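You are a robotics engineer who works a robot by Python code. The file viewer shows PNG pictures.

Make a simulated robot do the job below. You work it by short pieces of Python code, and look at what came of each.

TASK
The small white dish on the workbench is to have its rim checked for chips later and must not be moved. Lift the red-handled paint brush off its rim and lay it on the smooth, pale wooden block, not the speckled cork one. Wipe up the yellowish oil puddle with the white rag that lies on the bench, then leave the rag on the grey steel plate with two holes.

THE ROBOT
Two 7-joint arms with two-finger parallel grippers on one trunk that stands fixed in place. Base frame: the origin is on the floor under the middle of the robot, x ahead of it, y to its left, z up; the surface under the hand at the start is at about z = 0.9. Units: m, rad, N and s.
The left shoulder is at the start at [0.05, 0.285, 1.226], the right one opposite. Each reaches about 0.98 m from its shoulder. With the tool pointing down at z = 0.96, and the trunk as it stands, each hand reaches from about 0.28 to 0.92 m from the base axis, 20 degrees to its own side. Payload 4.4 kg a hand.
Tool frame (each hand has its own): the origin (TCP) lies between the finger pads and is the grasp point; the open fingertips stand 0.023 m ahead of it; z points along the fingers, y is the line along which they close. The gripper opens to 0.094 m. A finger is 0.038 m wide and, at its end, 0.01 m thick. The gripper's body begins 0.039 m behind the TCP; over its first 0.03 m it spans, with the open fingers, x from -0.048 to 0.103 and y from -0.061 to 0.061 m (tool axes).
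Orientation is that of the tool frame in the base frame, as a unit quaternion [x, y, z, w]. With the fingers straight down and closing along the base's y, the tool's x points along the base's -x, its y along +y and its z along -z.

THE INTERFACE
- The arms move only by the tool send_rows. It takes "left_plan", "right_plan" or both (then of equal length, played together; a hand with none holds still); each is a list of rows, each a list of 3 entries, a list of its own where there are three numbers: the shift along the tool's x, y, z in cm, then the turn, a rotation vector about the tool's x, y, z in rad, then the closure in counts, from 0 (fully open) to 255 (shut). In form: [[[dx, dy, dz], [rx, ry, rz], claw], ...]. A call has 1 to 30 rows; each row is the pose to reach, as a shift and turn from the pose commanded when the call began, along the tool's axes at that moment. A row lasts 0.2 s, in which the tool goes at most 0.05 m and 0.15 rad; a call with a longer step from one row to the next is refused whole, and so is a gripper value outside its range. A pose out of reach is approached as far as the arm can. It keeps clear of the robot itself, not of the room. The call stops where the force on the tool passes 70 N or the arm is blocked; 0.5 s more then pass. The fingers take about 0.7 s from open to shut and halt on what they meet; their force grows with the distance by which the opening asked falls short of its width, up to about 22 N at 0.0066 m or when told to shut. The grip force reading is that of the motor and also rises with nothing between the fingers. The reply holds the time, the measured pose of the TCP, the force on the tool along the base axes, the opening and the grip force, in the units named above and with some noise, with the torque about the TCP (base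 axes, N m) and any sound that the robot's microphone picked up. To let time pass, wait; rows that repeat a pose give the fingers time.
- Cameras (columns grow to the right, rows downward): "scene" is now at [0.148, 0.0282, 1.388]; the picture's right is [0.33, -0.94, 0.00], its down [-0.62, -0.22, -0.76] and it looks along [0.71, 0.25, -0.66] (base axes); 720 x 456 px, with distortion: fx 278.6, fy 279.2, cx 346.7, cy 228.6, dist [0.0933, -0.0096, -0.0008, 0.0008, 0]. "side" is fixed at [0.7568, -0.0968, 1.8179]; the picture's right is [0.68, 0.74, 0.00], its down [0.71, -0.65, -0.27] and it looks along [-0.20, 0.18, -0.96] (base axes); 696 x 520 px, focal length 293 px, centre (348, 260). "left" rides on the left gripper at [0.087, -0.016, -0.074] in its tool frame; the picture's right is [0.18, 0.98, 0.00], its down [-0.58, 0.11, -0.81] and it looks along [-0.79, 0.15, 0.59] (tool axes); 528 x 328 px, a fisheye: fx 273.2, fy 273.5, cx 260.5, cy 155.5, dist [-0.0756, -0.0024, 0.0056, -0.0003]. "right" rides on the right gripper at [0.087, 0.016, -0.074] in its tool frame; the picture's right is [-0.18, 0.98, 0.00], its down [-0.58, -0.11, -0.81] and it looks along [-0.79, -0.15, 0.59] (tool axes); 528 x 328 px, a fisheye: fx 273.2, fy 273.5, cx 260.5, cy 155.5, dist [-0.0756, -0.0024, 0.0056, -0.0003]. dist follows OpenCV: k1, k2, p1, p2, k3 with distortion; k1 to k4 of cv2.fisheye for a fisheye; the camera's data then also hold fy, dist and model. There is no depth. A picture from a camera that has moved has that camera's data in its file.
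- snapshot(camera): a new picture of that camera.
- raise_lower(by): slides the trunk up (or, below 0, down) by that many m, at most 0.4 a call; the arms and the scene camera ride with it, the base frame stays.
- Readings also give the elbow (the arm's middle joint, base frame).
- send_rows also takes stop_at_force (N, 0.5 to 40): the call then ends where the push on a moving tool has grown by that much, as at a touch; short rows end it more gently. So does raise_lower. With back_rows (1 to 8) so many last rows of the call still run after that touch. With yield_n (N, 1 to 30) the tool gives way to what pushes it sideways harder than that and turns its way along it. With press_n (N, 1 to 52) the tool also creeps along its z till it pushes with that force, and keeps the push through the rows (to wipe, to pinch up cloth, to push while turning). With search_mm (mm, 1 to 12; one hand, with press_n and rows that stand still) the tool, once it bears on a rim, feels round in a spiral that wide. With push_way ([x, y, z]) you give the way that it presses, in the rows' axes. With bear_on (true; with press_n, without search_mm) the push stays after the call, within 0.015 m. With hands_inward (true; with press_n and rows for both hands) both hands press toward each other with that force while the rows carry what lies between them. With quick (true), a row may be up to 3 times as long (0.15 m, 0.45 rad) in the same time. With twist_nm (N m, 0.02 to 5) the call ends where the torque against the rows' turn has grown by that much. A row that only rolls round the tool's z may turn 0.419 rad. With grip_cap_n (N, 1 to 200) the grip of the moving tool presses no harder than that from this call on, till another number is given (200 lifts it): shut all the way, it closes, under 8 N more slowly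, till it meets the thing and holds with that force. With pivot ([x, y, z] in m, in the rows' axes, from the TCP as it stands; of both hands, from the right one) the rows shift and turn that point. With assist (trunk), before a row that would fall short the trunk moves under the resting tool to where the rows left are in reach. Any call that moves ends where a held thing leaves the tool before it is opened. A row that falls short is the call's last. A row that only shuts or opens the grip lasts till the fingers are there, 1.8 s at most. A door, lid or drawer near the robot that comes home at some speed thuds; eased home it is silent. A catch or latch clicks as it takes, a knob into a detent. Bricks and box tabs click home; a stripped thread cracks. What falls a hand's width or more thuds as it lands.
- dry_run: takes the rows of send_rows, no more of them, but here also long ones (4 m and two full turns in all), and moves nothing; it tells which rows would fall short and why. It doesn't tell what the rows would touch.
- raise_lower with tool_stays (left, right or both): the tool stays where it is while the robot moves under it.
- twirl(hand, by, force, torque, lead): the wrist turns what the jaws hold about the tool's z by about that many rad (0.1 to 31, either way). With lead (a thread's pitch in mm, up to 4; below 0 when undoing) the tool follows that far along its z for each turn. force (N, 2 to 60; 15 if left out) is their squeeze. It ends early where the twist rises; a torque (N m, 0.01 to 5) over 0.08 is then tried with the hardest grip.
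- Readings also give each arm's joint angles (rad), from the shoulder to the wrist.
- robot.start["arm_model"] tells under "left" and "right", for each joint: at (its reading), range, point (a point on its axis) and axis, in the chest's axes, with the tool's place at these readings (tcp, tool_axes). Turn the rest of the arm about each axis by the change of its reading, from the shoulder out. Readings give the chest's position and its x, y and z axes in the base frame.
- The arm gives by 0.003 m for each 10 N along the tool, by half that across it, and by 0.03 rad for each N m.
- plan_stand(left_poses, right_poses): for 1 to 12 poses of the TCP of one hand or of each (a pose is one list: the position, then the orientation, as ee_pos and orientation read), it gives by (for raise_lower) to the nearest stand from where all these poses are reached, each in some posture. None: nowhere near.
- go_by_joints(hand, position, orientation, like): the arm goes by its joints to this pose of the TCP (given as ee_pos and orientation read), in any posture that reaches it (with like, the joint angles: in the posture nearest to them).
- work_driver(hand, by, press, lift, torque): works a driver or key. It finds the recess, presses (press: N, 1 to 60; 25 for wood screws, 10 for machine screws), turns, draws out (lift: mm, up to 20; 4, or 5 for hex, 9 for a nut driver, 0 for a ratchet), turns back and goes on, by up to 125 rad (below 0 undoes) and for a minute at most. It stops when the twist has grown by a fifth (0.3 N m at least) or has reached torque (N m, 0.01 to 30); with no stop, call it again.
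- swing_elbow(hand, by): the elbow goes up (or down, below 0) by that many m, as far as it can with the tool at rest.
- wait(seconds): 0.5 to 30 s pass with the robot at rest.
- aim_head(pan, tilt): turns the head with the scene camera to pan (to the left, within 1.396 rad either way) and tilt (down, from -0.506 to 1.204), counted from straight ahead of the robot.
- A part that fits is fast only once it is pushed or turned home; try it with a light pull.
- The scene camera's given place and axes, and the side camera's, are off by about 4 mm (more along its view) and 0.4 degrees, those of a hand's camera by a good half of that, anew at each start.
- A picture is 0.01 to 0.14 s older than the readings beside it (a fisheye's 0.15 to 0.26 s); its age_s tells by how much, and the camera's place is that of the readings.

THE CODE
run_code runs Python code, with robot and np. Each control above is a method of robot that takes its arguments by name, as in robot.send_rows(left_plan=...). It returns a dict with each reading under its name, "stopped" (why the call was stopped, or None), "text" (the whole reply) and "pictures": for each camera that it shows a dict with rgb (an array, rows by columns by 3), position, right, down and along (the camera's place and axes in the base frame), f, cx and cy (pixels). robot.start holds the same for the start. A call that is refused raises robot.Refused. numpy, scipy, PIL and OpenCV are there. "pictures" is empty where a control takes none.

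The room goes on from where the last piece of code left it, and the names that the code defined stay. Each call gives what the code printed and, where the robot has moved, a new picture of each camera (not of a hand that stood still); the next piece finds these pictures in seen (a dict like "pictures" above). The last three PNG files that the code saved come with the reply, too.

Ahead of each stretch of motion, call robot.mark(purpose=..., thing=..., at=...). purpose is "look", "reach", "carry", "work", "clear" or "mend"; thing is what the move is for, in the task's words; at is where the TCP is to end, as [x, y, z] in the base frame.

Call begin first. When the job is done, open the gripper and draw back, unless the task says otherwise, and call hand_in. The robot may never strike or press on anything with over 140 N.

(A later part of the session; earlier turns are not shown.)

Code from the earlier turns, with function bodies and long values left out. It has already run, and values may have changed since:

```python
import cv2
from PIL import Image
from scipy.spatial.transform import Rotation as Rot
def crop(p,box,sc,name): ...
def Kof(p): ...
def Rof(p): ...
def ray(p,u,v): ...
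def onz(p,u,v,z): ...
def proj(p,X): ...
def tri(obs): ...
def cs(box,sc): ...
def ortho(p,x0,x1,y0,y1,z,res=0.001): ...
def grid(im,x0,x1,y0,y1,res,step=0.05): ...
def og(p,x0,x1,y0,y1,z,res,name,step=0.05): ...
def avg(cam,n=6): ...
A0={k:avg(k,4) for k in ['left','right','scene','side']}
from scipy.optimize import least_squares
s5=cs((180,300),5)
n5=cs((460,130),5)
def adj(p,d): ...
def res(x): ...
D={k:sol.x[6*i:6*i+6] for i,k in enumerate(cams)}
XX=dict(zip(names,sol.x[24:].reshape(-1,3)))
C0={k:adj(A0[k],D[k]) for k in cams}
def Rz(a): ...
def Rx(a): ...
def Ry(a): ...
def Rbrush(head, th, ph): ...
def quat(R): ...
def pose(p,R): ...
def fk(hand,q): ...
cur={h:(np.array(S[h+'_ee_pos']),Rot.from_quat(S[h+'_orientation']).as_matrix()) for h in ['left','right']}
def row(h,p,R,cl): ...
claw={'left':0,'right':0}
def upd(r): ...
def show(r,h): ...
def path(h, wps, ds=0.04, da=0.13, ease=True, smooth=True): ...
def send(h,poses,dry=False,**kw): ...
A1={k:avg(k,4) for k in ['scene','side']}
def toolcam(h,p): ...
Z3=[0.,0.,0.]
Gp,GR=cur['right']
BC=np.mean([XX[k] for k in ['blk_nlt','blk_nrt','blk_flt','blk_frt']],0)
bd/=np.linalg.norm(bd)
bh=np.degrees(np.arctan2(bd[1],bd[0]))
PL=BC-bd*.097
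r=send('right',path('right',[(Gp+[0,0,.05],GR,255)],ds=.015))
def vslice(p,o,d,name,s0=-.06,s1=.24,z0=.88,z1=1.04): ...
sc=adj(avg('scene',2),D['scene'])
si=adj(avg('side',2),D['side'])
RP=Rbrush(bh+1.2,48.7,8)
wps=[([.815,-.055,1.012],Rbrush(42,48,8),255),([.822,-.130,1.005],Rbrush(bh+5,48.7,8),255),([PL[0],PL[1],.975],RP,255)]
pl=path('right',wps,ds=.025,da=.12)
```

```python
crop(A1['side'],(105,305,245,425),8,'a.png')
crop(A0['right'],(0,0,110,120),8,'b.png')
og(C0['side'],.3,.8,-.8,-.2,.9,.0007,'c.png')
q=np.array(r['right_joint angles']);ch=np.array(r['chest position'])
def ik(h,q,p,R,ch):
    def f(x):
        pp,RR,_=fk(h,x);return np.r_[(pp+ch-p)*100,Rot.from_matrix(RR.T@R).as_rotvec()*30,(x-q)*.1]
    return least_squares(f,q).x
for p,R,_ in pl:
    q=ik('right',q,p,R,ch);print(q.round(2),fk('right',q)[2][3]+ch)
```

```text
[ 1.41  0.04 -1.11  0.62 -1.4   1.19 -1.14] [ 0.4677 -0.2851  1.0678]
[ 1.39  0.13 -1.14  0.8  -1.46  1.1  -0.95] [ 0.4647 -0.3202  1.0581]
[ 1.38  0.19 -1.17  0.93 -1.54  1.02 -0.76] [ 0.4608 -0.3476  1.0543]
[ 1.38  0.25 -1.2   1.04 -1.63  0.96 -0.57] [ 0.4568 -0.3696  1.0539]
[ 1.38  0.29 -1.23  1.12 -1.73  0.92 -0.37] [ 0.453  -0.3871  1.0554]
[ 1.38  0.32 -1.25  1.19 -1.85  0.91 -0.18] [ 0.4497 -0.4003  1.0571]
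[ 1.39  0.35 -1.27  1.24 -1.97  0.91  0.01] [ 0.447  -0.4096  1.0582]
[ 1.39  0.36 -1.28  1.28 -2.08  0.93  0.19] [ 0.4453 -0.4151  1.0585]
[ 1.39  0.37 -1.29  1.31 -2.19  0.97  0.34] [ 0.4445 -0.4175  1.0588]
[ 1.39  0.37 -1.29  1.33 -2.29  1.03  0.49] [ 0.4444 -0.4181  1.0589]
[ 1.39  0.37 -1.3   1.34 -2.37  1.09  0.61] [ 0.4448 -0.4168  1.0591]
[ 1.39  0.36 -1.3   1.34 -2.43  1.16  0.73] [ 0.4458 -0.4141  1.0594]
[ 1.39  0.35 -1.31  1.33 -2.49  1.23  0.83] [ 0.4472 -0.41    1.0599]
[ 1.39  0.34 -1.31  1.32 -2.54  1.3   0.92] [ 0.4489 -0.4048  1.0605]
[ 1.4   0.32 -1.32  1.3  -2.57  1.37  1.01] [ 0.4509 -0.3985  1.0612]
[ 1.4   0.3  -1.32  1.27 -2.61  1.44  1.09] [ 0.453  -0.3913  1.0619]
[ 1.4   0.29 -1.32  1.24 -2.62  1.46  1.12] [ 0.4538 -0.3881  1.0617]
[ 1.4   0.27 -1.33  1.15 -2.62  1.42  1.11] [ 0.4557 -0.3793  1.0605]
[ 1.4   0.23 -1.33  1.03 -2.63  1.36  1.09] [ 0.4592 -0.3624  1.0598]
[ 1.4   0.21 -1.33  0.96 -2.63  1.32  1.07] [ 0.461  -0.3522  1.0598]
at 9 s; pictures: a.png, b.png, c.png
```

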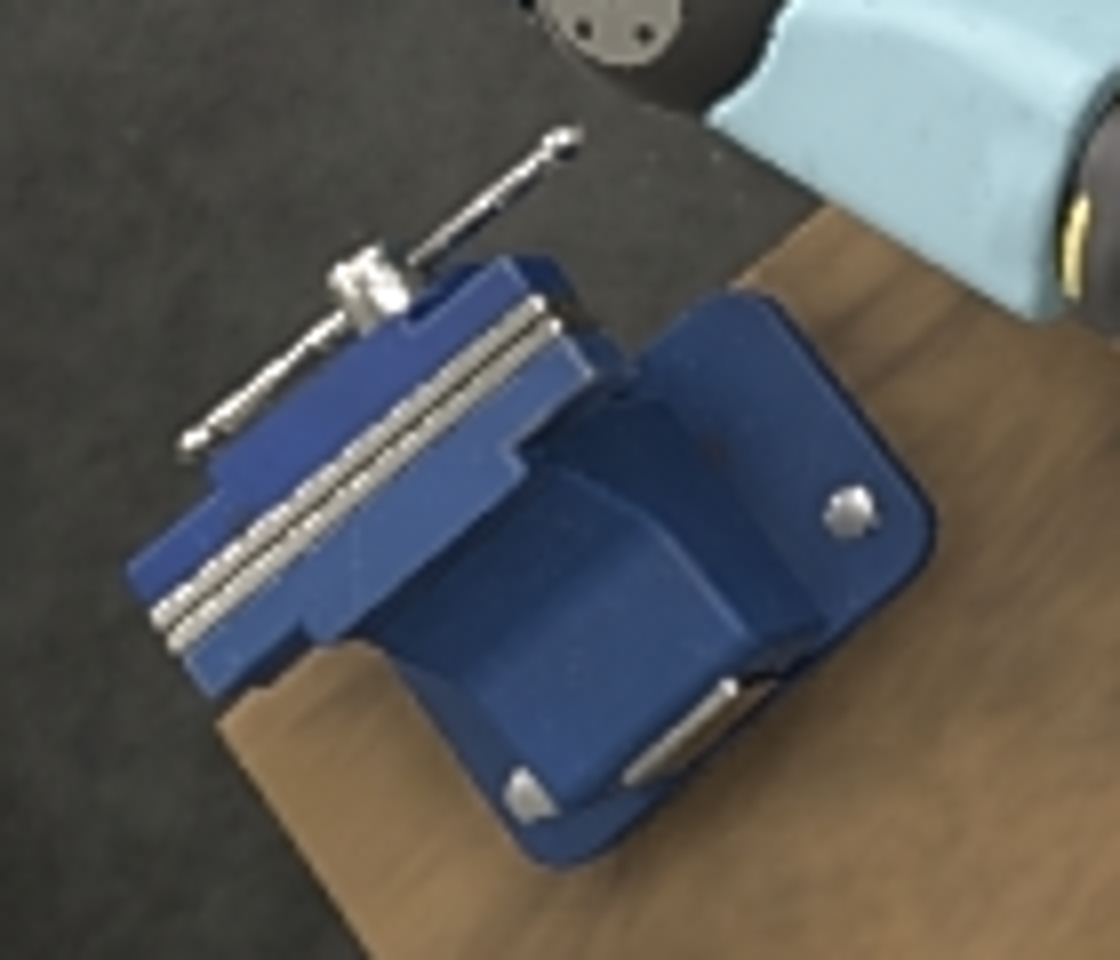

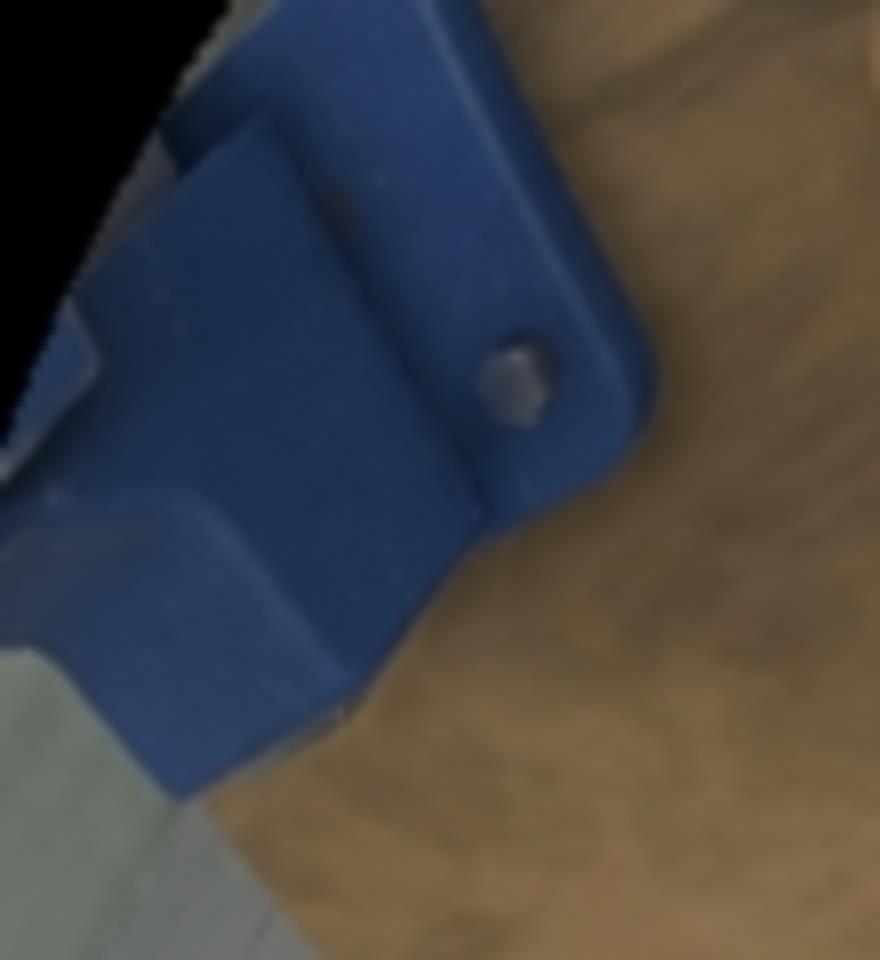

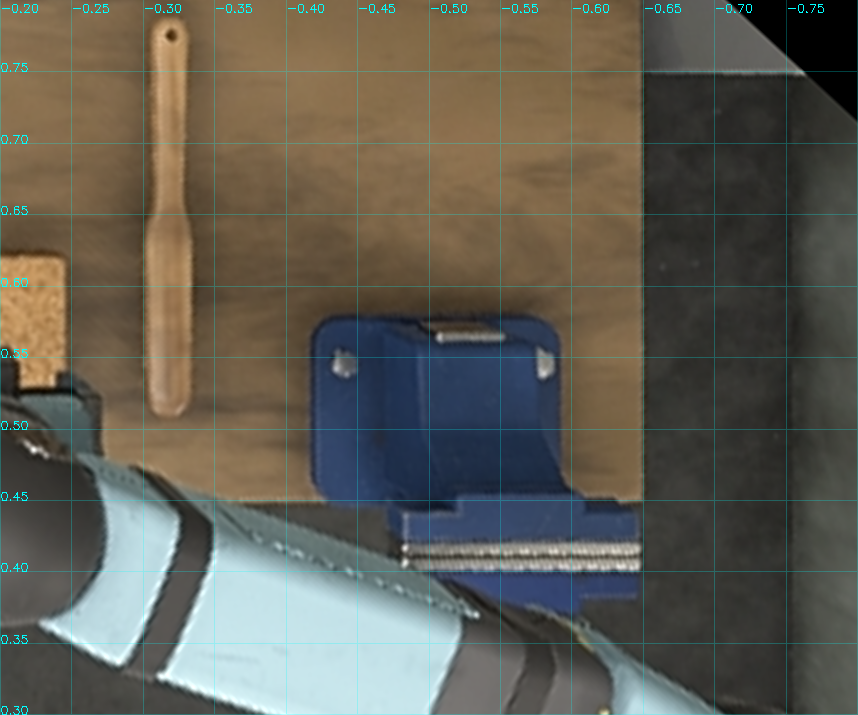

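```python
r=robot.raise_lower(by=.12);upd(r);show(r,'right')
wps=[([.835,-.065,1.095],Rbrush(35,48,8),255),([.850,-.140,1.04],Rbrush(bh+5,48.7,8),255),([PL[0],PL[1],.978],RP,255)]
pl=path('right',wps,ds=.025,da=.12)
q=np.array(r['right_joint angles']);ch=np.array(r['chest position'])
for p,R,_ in pl:
    d=np.cross(R[:,1],[0,0,1]);d=d/np.linalg.norm(d)*np.sign(d@R[:,2]);n=np.array([-d[1],d[0],0])
    tips=[p+.197*d+s*.026*n for s in(-1,0,1)]
    q=ik('right',q,p,R,ch);e=fk('right',q)[2][3]+ch
    print(p,np.array([min(np.linalg.norm(t[:2]-np.array(c0)) for t in tips)-r0 for c0,r0 in [((1.095,.09),.052),((1.118,-.14),.04),((.925,.305),.065)]]),e,q.round(2))
send('right',pl,dry=True)
```

```text
t 11.2 stopped None {'ee_pos': [0.8497, 0.0143, 1.11], 'orientation': [0.633, 0.67, 0.314, -0.227], 'ft_force': [0.0, -0.9, 0.2], 'wrist_torque': [-0.01, 0.02, -0.02], 'finger_gap': 0.0306, 'finger_force': 21.1, 'joint angles': [1.433, -0.019, -1.101, 0.487, -1.37, 1.234, -1.265], 'elbow': [0.4688, -0.2571, 1.1987]} [-0.0004, -0.0003, 1.2456]
[0.8479 0.0096 1.1099] [0.1873 0.3761 0.0429] [ 0.4663 -0.2771  1.1894] [ 1.42  0.02 -1.11  0.58 -1.39  1.19 -1.17]
[0.8447 0.0001 1.1094] [0.1634 0.3531 0.0521] [ 0.464  -0.309   1.1783] [ 1.39  0.1  -1.14  0.73 -1.45  1.1  -0.99]
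[ 0.842  -0.0093  1.1083] [0.1387 0.3281 0.0633] [ 0.4608 -0.3338  1.1724] [ 1.38  0.16 -1.17  0.85 -1.52  1.02 -0.82]
[ 0.8397 -0.0189  1.1067] [0.114  0.3015 0.0712] [ 0.4575 -0.354   1.1698] [ 1.37  0.21 -1.21  0.94 -1.6   0.95 -0.64]
[ 0.8379 -0.0284  1.1048] [0.0903 0.2734 0.085 ] [ 0.4543 -0.3704  1.1693] [ 1.37  0.25 -1.24  1.02 -1.7   0.9  -0.45]
[ 0.8366 -0.038   1.1026] [0.0695 0.2441 0.1042] [ 0.4514 -0.3833  1.1695] [ 1.37  0.28 -1.27  1.08 -1.81  0.86 -0.25]
[ 0.8356 -0.0476  1.1   ] [0.0545 0.2138 0.1276] [ 0.4489 -0.3931  1.1694] [ 1.37  0.3  -1.29  1.14 -1.94  0.85 -0.06]
[ 0.8351 -0.0572  1.0973] [0.0489 0.1829 0.1543] [ 0.4467 -0.3999  1.1682] [ 1.37  0.32 -1.31  1.18 -2.06  0.86  0.12]
[ 0.835  -0.0669  1.0944] [0.0551 0.1519 0.1832] [ 0.4451 -0.404   1.1663] [ 1.36  0.33 -1.31  1.21 -2.18  0.89  0.3 ]
[ 0.8354 -0.077   1.0907] [0.0583 0.1209 0.2141] [ 0.4442 -0.4058  1.1642] [ 1.35  0.34 -1.32  1.23 -2.29  0.94  0.45]
[ 0.8363 -0.0876  1.0859] [0.0665 0.091  0.2466] [ 0.4436 -0.4059  1.1616] [ 1.35  0.34 -1.32  1.24 -2.38  0.99  0.59]
[ 0.8378 -0.0983  1.0799] [0.0845 0.0644 0.2799] [ 0.4435 -0.4042  1.1587] [ 1.34  0.33 -1.33  1.24 -2.46  1.05  0.71]
[ 0.8397 -0.1089  1.0729] [0.109  0.0451 0.3135] [ 0.4439 -0.4006  1.1557] [ 1.33  0.32 -1.33  1.23 -2.53  1.11  0.82]
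[ 0.8422 -0.119   1.0647] [0.1372 0.0386 0.3467] [ 0.4447 -0.3951  1.1525] [ 1.33  0.31 -1.34  1.2  -2.58  1.17  0.92]
[ 0.845  -0.1283  1.0554] [0.1669 0.0363 0.3789] [ 0.446  -0.3873  1.1492] [ 1.32  0.29 -1.34  1.17 -2.63  1.23  1.01]
[ 0.8484 -0.1366  1.0451] [0.1968 0.033  0.4097] [ 0.4477 -0.3769  1.1457] [ 1.31  0.27 -1.35  1.12 -2.67  1.29  1.09]
[ 0.8532 -0.1437  1.0325] [0.2156 0.0363 0.4297] [ 0.4482 -0.3694  1.1414] [ 1.3   0.25 -1.35  1.08 -2.69  1.3   1.14]
[ 0.8635 -0.1499  1.0133] [0.2245 0.0335 0.4423] [ 0.4484 -0.3601  1.1352] [ 1.29  0.23 -1.36  1.01 -2.7   1.26  1.14]
[ 0.8771 -0.1553  0.9901] [0.2328 0.0308 0.4551] [ 0.4491 -0.3442  1.1284] [ 1.28  0.19 -1.37  0.91 -2.72  1.21  1.15]
[ 0.8842 -0.1577  0.978 ] [0.2369 0.0304 0.4613] [ 0.4495 -0.3343  1.1253] [ 1.27  0.16 -1.37  0.84 -2.72  1.18  1.15]
20 every row is in reach
at 11 s; pictures: scene, right, left, side
```

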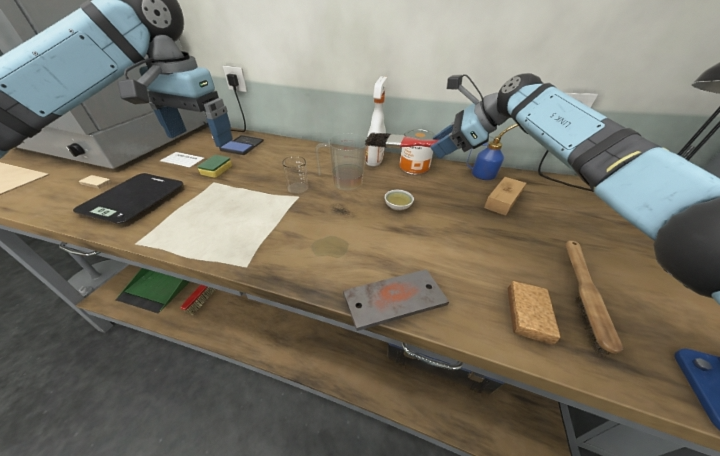

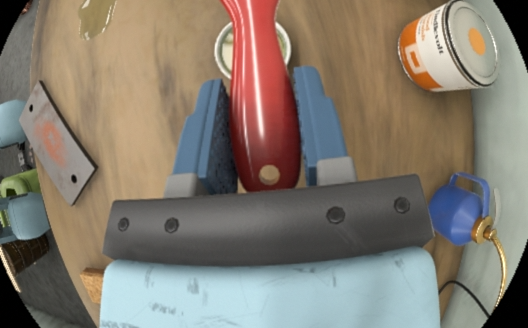

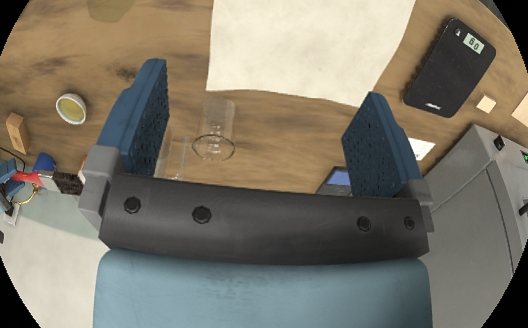

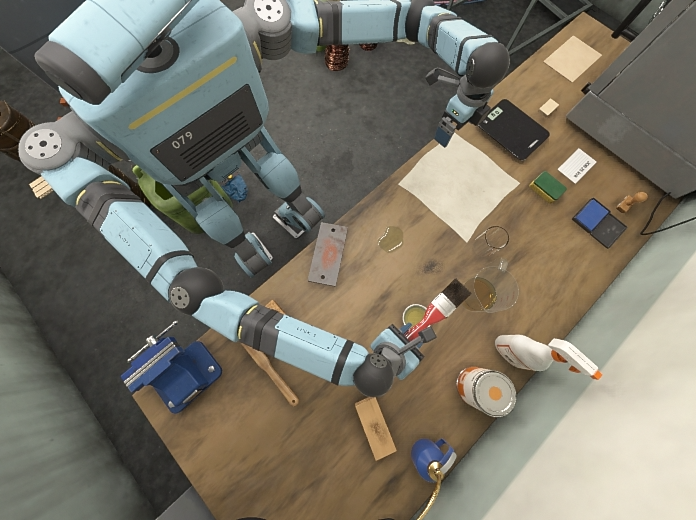

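```python
sc=adj(avg('scene',1),D['scene']);vslice(sc,(.852,0),(0,1),'a.png',z0=1.0,z1=1.16)
r=send('right',pl)
sc=adj(avg('scene',3),D['scene']);si=adj(avg('side',3),D['side']);le=adj(avg('left',3),D['left']);ri=avg('right',2)
Image.fromarray(np.hstack([grid(ortho(si,.84,1.12,-.29,-.09,z,.0004),.84,1.12,-.29,-.09,.0004,.02) for z in(.937,.968)]+[grid(ortho(ri,.84,1.12,-.29,-.09,.937,.0004),.84,1.12,-.29,-.09,.0004,.02)])).save('b.png')
vslice(le,cur['right'][0][:2],bd[:2],'c.png')
```

```text
t 15.6 stopped None {'ee_pos': [0.882, -0.1582, 0.9795], 'orientation': [0.9, -0.125, 0.397, 0.132], 'ft_force': [-0.8, 0.4, -0.6], 'wrist_torque': [0.0, 0.04, -0.02], 'finger_gap': 0.0306, 'finger_force': 21.3, 'joint angles': [1.347, 0.176, -1.567, 0.857, -2.58, 1.147, 1.241], 'elbow': [0.4535, -0.3393, 1.1554]} [-0.0002, 0.0001, 1.247]
   right joints allow a turn about the tool's z of: [1.92, -4.538]
at 16 s; pictures: scene, right, side, a.png, b.png, c.png
```

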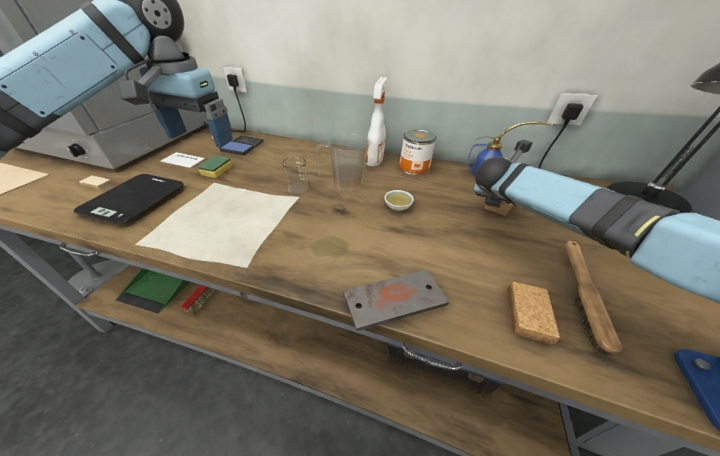

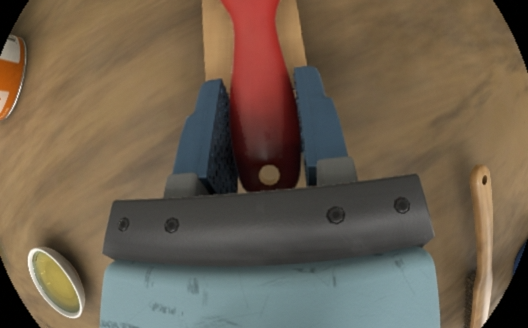

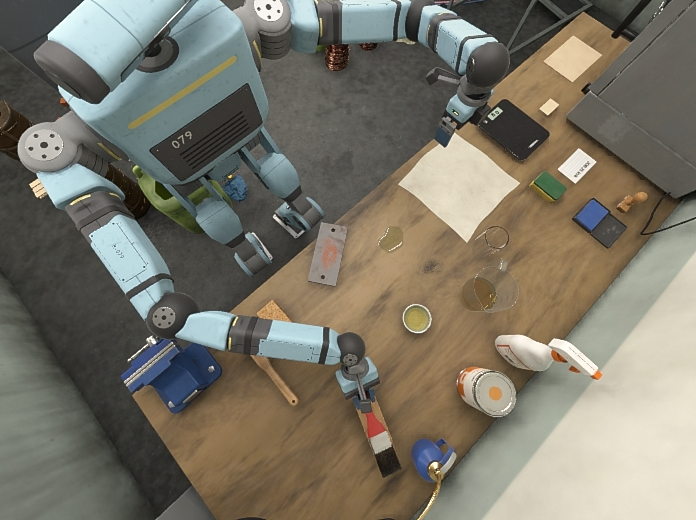

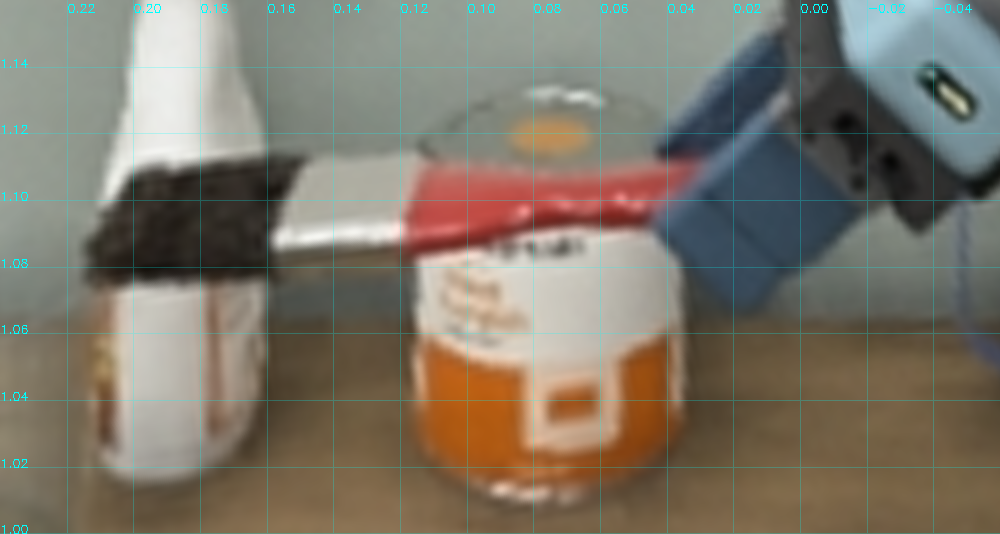

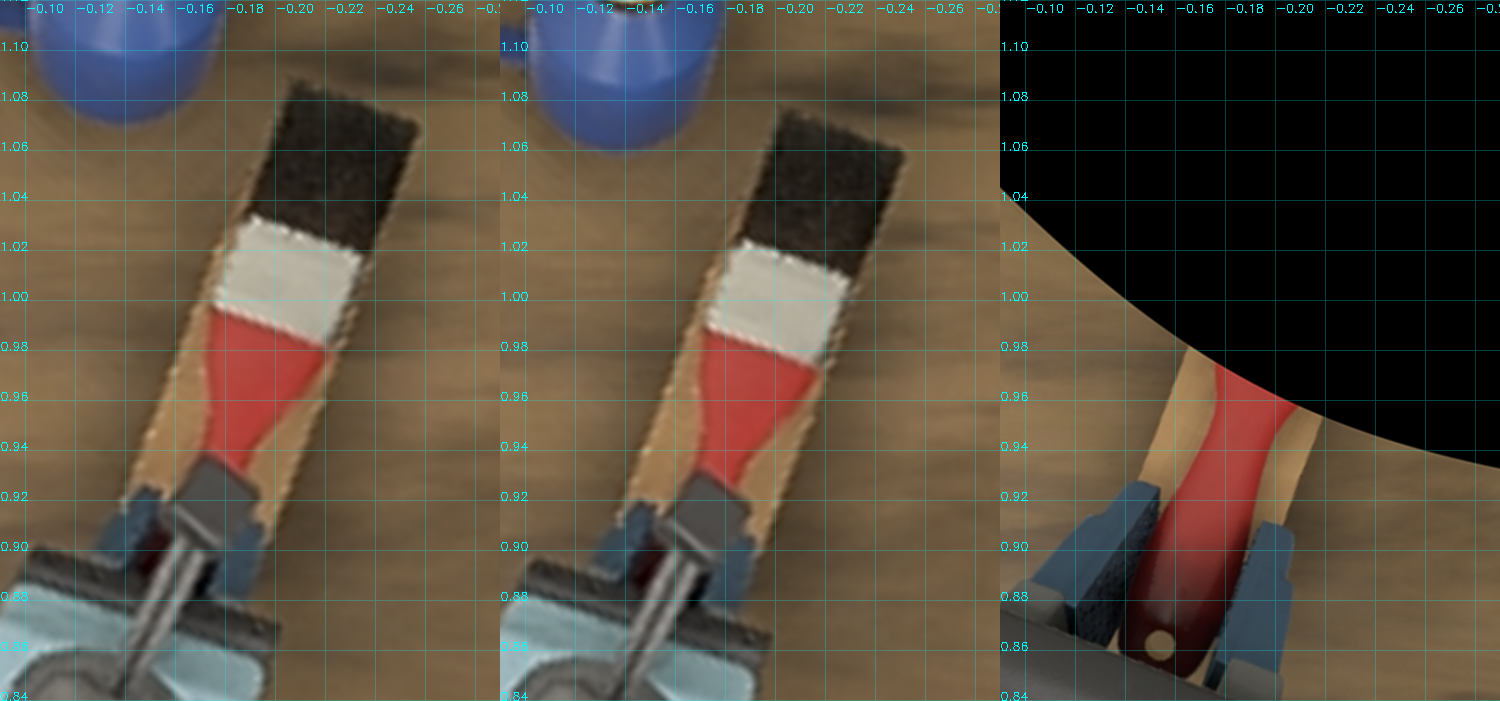

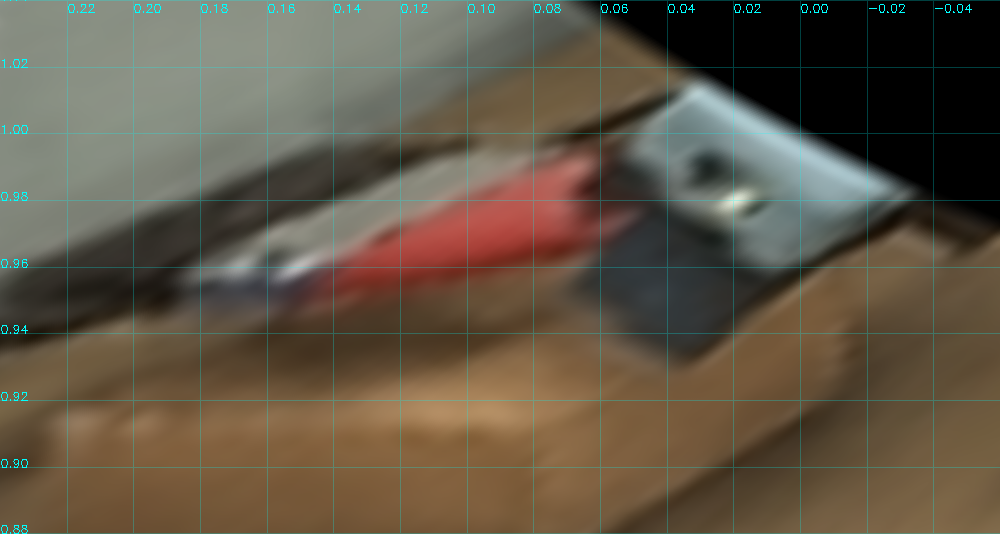

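```python
p0,R0=cur['right']
r=send('right',path('right',[([.883,-.158,.9515],R0,255)],ds=.008),stop_at_force=2.5)
crop(avg('right',2),(0,0,528,328),3,'a.png')
crop(avg('left',3),(0,80,90,190),9,'b.png')
```

```text
t 17.2 stopped None {'ee_pos': [0.8843, -0.1584, 0.9517], 'orientation': [0.899, -0.126, 0.398, 0.134], 'ft_force': [-0.5, 0.1, 1.2], 'wrist_torque': [0.02, -0.07, -0.06], 'finger_gap': 0.0306, 'finger_force': 22.1, 'joint angles': [1.346, 0.154, -1.653, 0.806, -2.546, 1.087, 1.286], 'elbow': [0.4557, -0.33, 1.1546]} [-0.0004, 0.0002, 1.2468]
   right joints allow a turn about the tool's z of: [1.92, -4.538]
at 17 s; pictures: scene, right, side, a.png, b.png
```

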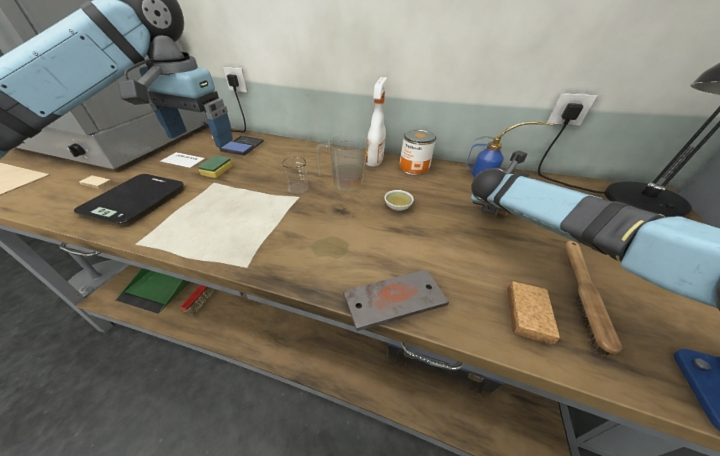

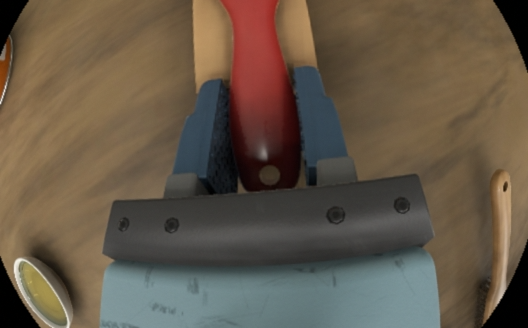

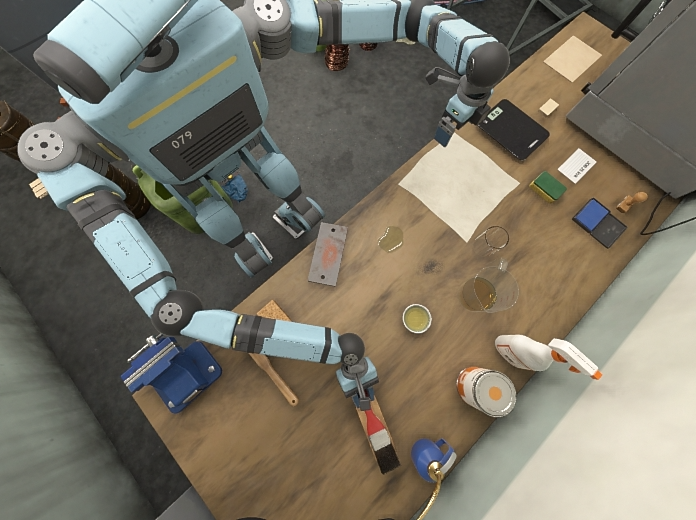

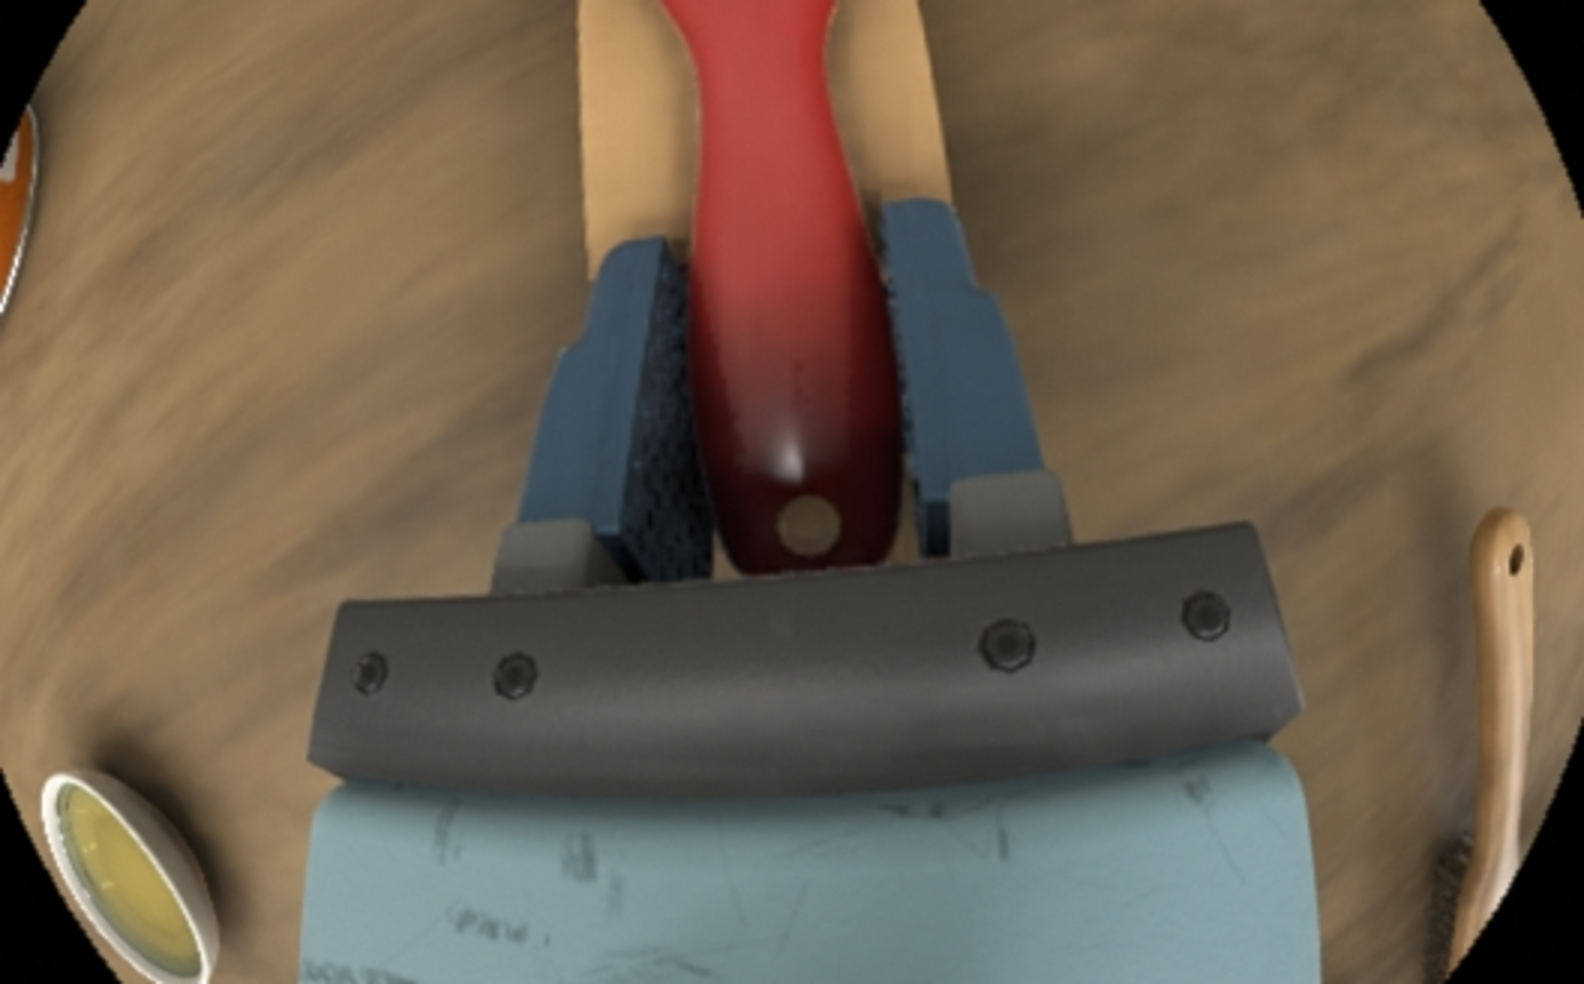

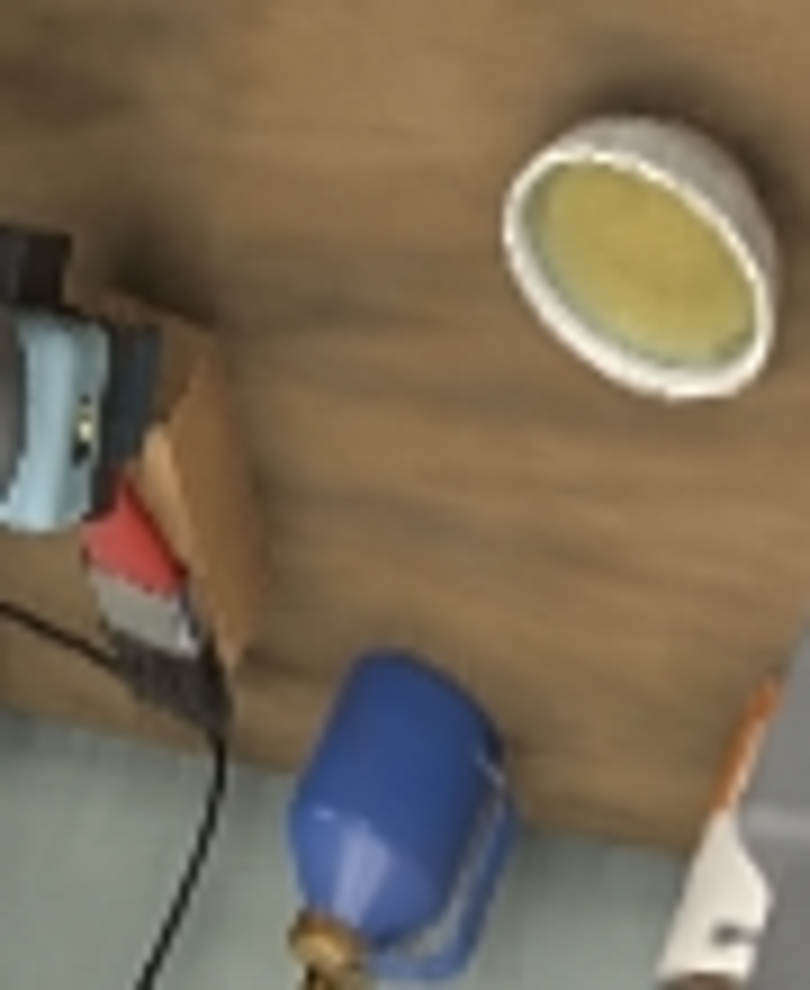

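```python
p0,R0=cur['right']
park=np.array([.79,-.17,1.12])
robot.mark(purpose='clear',thing='red-handled paint brush',at=[float(v) for v in park])
r=robot.send_rows(right_plan=[[Z3,Z3,165],[Z3,Z3,115]]);upd(r);claw['right']=115;show(r,'right')
r=send('right',path('right',[(p0-bd*.028+[0,0,.04],R0,110),(park,R0,0)],ds=.03))
si=adj(avg('side',3),D['side'])
og(si,.84,1.12,-.29,-.09,.942,.0004,'a.png',.02)
crop(avg('scene',3),(450,140,570,230),8,'b.png')
```

```text
t 17.9 stopped None {'ee_pos': [0.8841, -0.1591, 0.9499], 'orientation': [0.9, -0.125, 0.395, 0.134], 'ft_force': [-0.5, 0.3, 0.4], 'mean force': [-0.1, -0.11, 0.81], 'wrist_torque': [0.0, -0.02, 0.01], 'finger_gap': 0.0516, 'finger_force': 0.0, 'joint angles': [1.346, 0.152, -1.653, 0.801, -2.543, 1.089, 1.279], 'elbow': [0.4555, -0.3313, 1.1509]} [-0.0002, 0.0002, 1.2467]
   right joints allow a turn about the tool's z of: [1.92, -4.538]
t 20.0 stopped None {'ee_pos': [0.7906, -0.1691, 1.1227], 'orientation': [0.899, -0.124, 0.4, 0.132], 'ft_force': [0.4, 0.7, -0.7], 'wrist_torque': [0.01, -0.01, -0.01], 'finger_gap': 0.0936, 'finger_force': 0.0, 'joint angles': [1.546, 0.417, -1.583, 1.403, -2.457, 1.457, 1.325], 'elbow': [0.4423, -0.4372, 1.2384]} [-0.0008, -0.0005, 1.2492]
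   right joints allow a turn about the tool's z of: [1.92, -4.538]
at 20 s; pictures: scene, right, side, a.png, b.png
```

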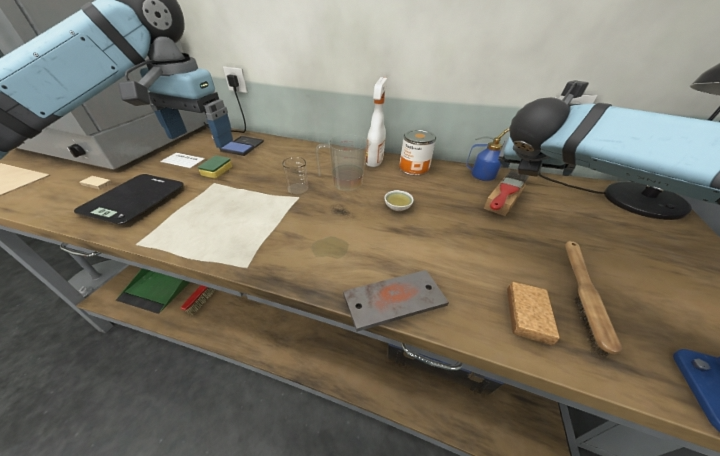

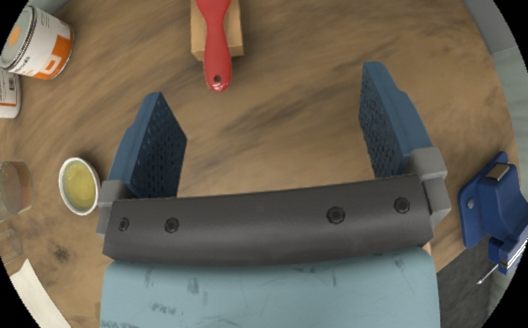

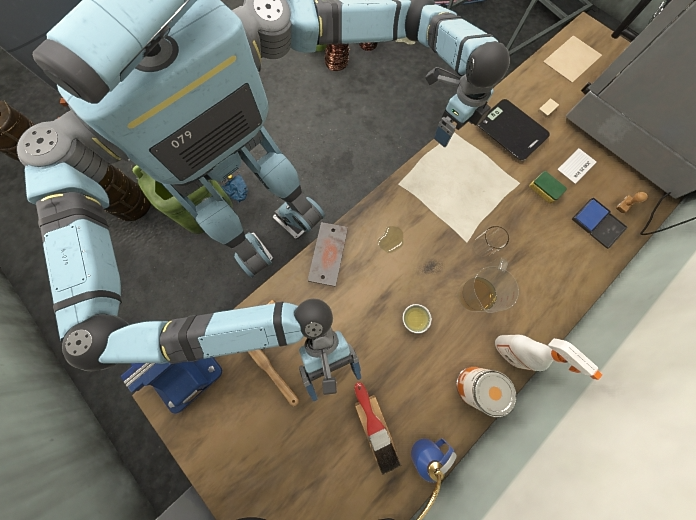

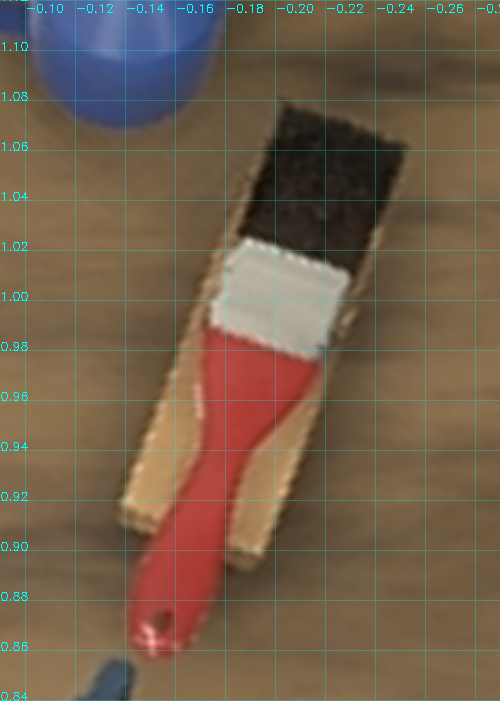

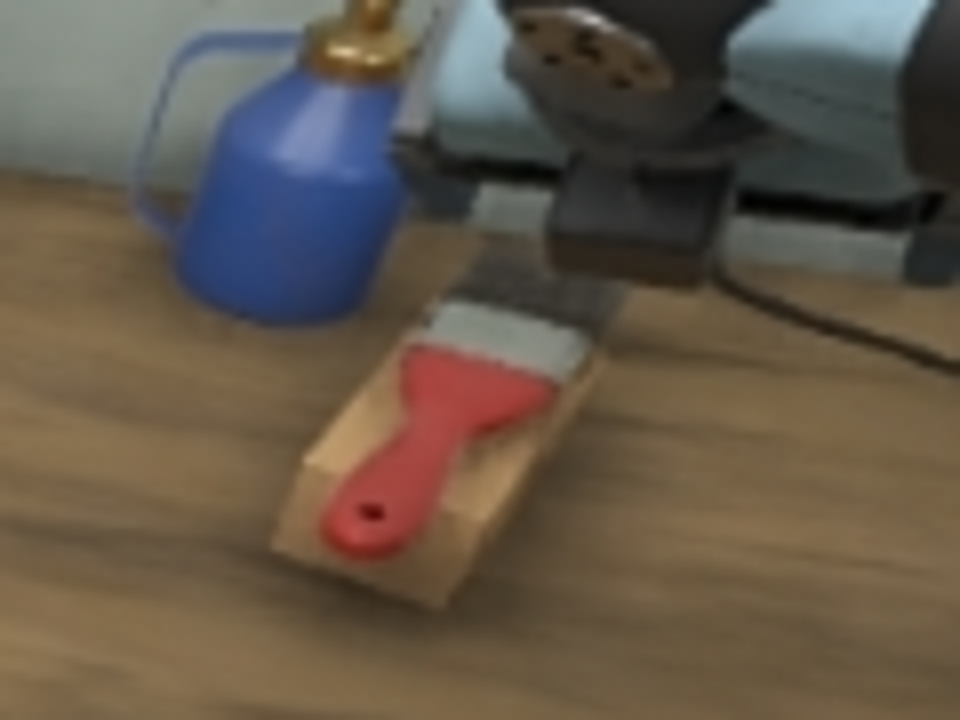

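```python
B0={k:avg(k,4) for k in ['scene','side']}
RD=np.diag([-1.,1,-1])
RC=np.array([.630,.551,.924])
robot.mark(purpose='reach',thing='white rag',at=[float(v) for v in RC])
pl=path('left',[(RC+[-.008,-.01,.09],RD,0),(RC+[0,0,.012],RD,0)])
send('left',pl,dry=True)
r=send('left',pl)
r=send('left',path('left',[(RC+[0,0,-.008],RD,0)],ds=.005,ease=False),stop_at_force=3)
```

```text
9 every row is in reach
t 22.3 stopped None {'ee_pos': [0.6279, 0.548, 0.9349], 'orientation': [0.0, 1.0, 0.001, 0.001], 'ft_force': [0.8, -0.3, -0.8], 'wrist_torque': [0.01, 0.03, 0.0], 'finger_gap': 0.0939, 'finger_force': 0.1, 'joint angles': [1.011, 1.065, -1.112, 1.403, 1.321, -1.487, 0.288], 'elbow': [0.2396, 0.6446, 1.1382]} [0.0004, 0.0006, 1.2446]
   left joints allow a turn about the tool's z of: [3.316, -2.793]
t 23.6 stopped stopped in row 4 (left hand): the force on the tool changed by as much as was asked; the commanded pose now lies on the row's line, as far along as the tool got {'ee_pos': [0.6288, 0.5514, 0.9247], 'orientation': [0.0, 1.0, 0.001, 0.001], 'ft_force': [0.4, 0.9, 0.4], 'wrist_torque': [0.0, -0.04, 0.0], 'finger_gap': 0.0939, 'finger_force': 0.0, 'joint angles': [0.998, 1.056, -1.112, 1.384, 1.314, -1.471, 0.278], 'elbow': [0.2421, 0.6413, 1.1323]} [0.0003, 0.0005, 1.2446]
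   left joints allow a turn about the tool's z of: [3.142, -2.793]
   stopped in row 4 (left hand): the force on the tool changed by as much as was asked; the commanded pose now lies on the row's line, as far along as the tool got
at 24 s; pictures: scene, left, side
```

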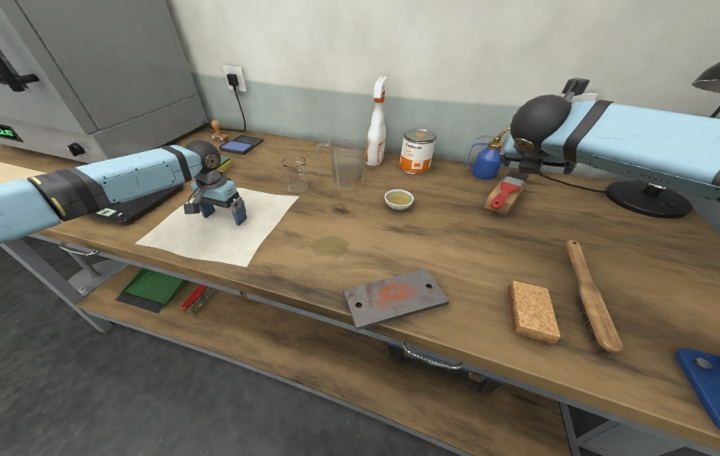

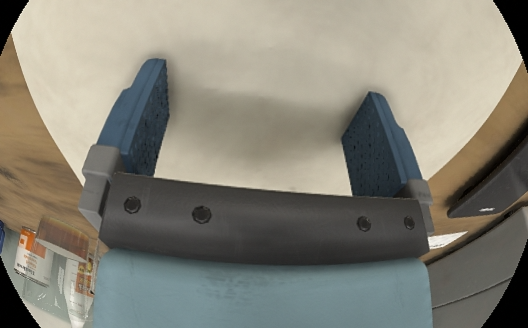

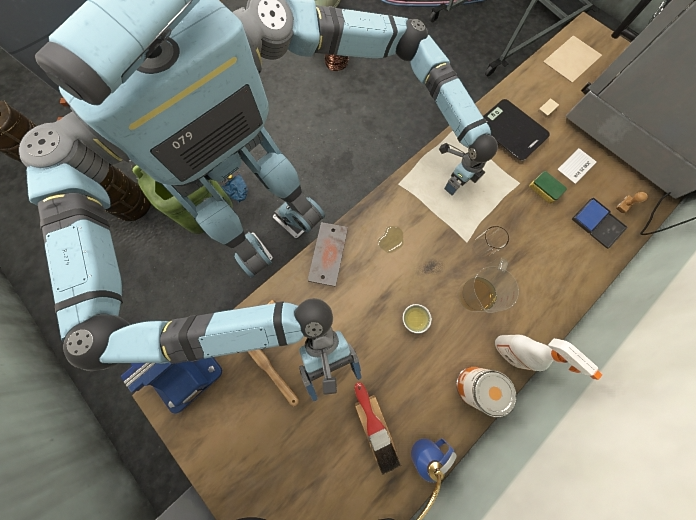

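```python
r=robot.send_rows(left_plan=[[Z3,Z3,0]]*3+[[Z3,Z3,255]],press_n=5);upd(r);claw['left']=255;show(r,'left')
crop(avg('scene',2),(120,150,320,280),6,'a.png')
```

```text
t 29.4 stopped None {'ee_pos': [0.6284, 0.551, 0.9245], 'orientation': [-0.001, 1.0, 0.0, 0.0], 'ft_force': [0.9, -0.3, 6.3], 'mean force': [-0.02, 0.33, 4.85], 'wrist_torque': [0.01, -0.04, -0.03], 'finger_gap': 0.0038, 'finger_force': 4.1, 'joint angles': [0.995, 1.054, -1.107, 1.382, 1.314, -1.475, 0.278], 'elbow': [0.2408, 0.6403, 1.1316]} [-0.0, 0.0002, 1.2446]
   left joints allow a turn about the tool's z of: [3.142, -2.793]
at 29 s; pictures: scene, left, side, a.png
```

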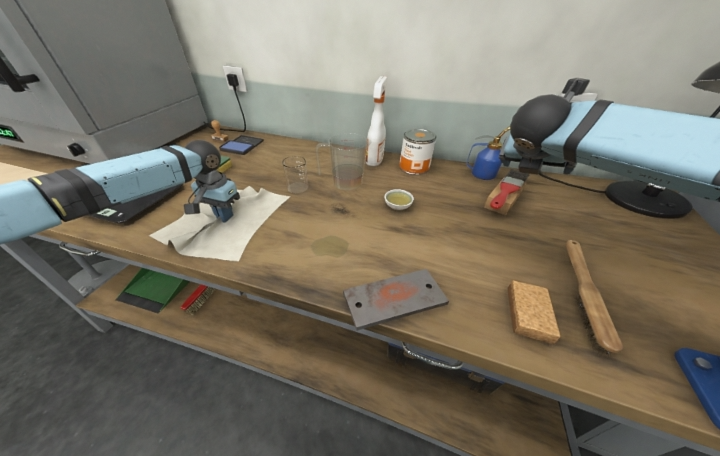

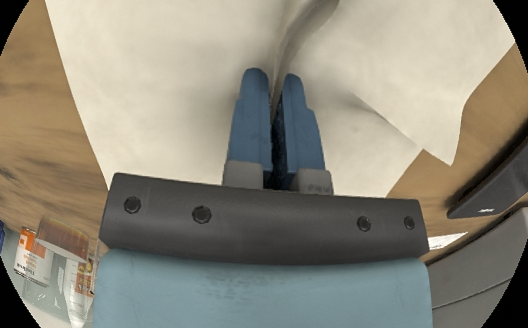

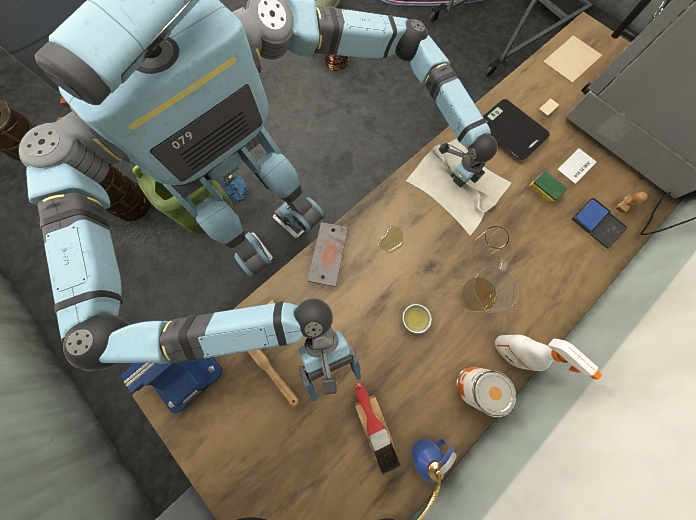

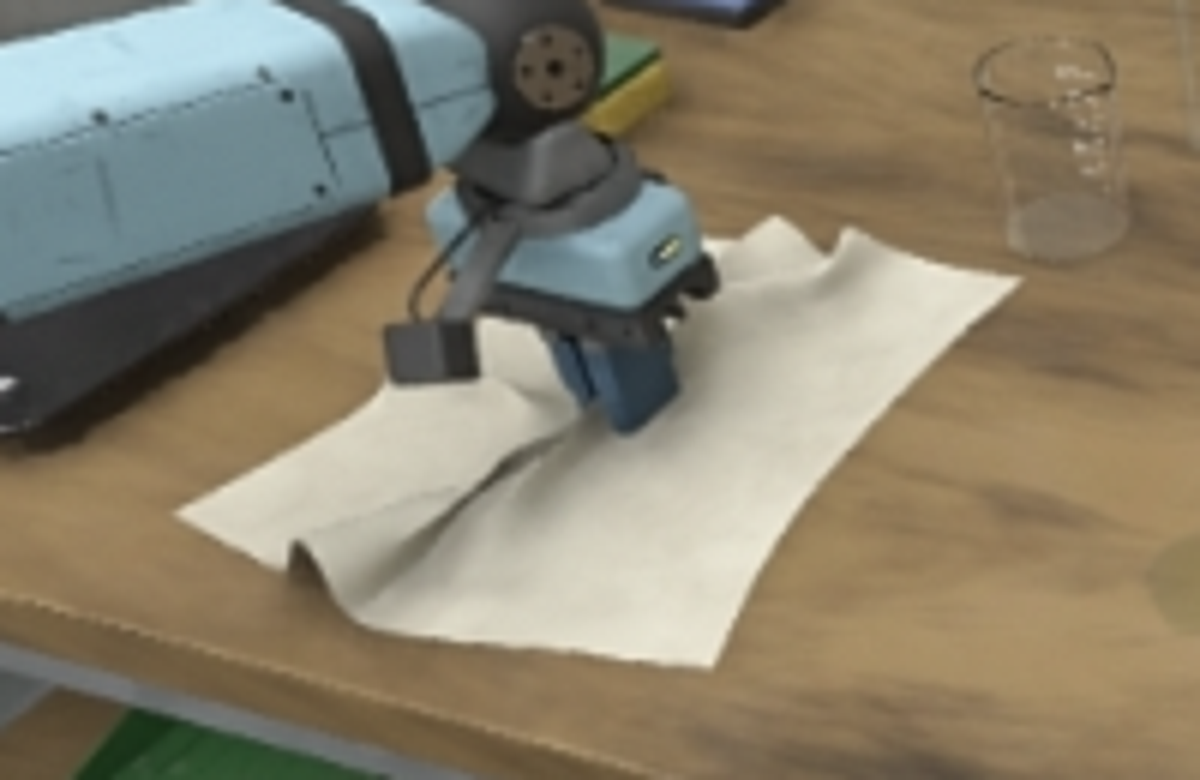

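```python
si0=adj(B0['side'],D['side']);sc0=adj(B0['scene'],D['scene'])
Image.fromarray(np.hstack([grid(ortho(p,.54,.70,.15,.32,.9,.0003),.54,.70,.15,.32,.0003,.02) for p in(si0,sc0)])).save('b.png')
robot.mark(purpose='carry',thing='white rag',at=[.615,.27,.93])
p0=cur['left'][0]
pl=path('left',[(p0+[0,-.008,.05],RD,255),([.62,.46,1.07],RD,255)],ds=.025)
r=send('left',pl)
crop(avg('scene',2),(130,110,370,290),5,'a.png')
```

```text
t 31.6 stopped None {'ee_pos': [0.6199, 0.4598, 1.0674], 'orientation': [-0.001, 1.0, -0.001, -0.003], 'ft_force': [0.4, -1.1, 0.3], 'wrist_torque': [-0.01, -0.06, -0.03], 'finger_gap': 0.0035, 'finger_force': 3.7, 'joint angles': [1.169, 1.03, -1.049, 1.611, 1.377, -1.752, 0.513], 'elbow': [0.2682, 0.6347, 1.163]} [0.0005, 0.0007, 1.2445]
   left joints allow a turn about the tool's z of: [3.491, -2.443]
at 32 s; pictures: scene, left, side, b.png, a.png
```

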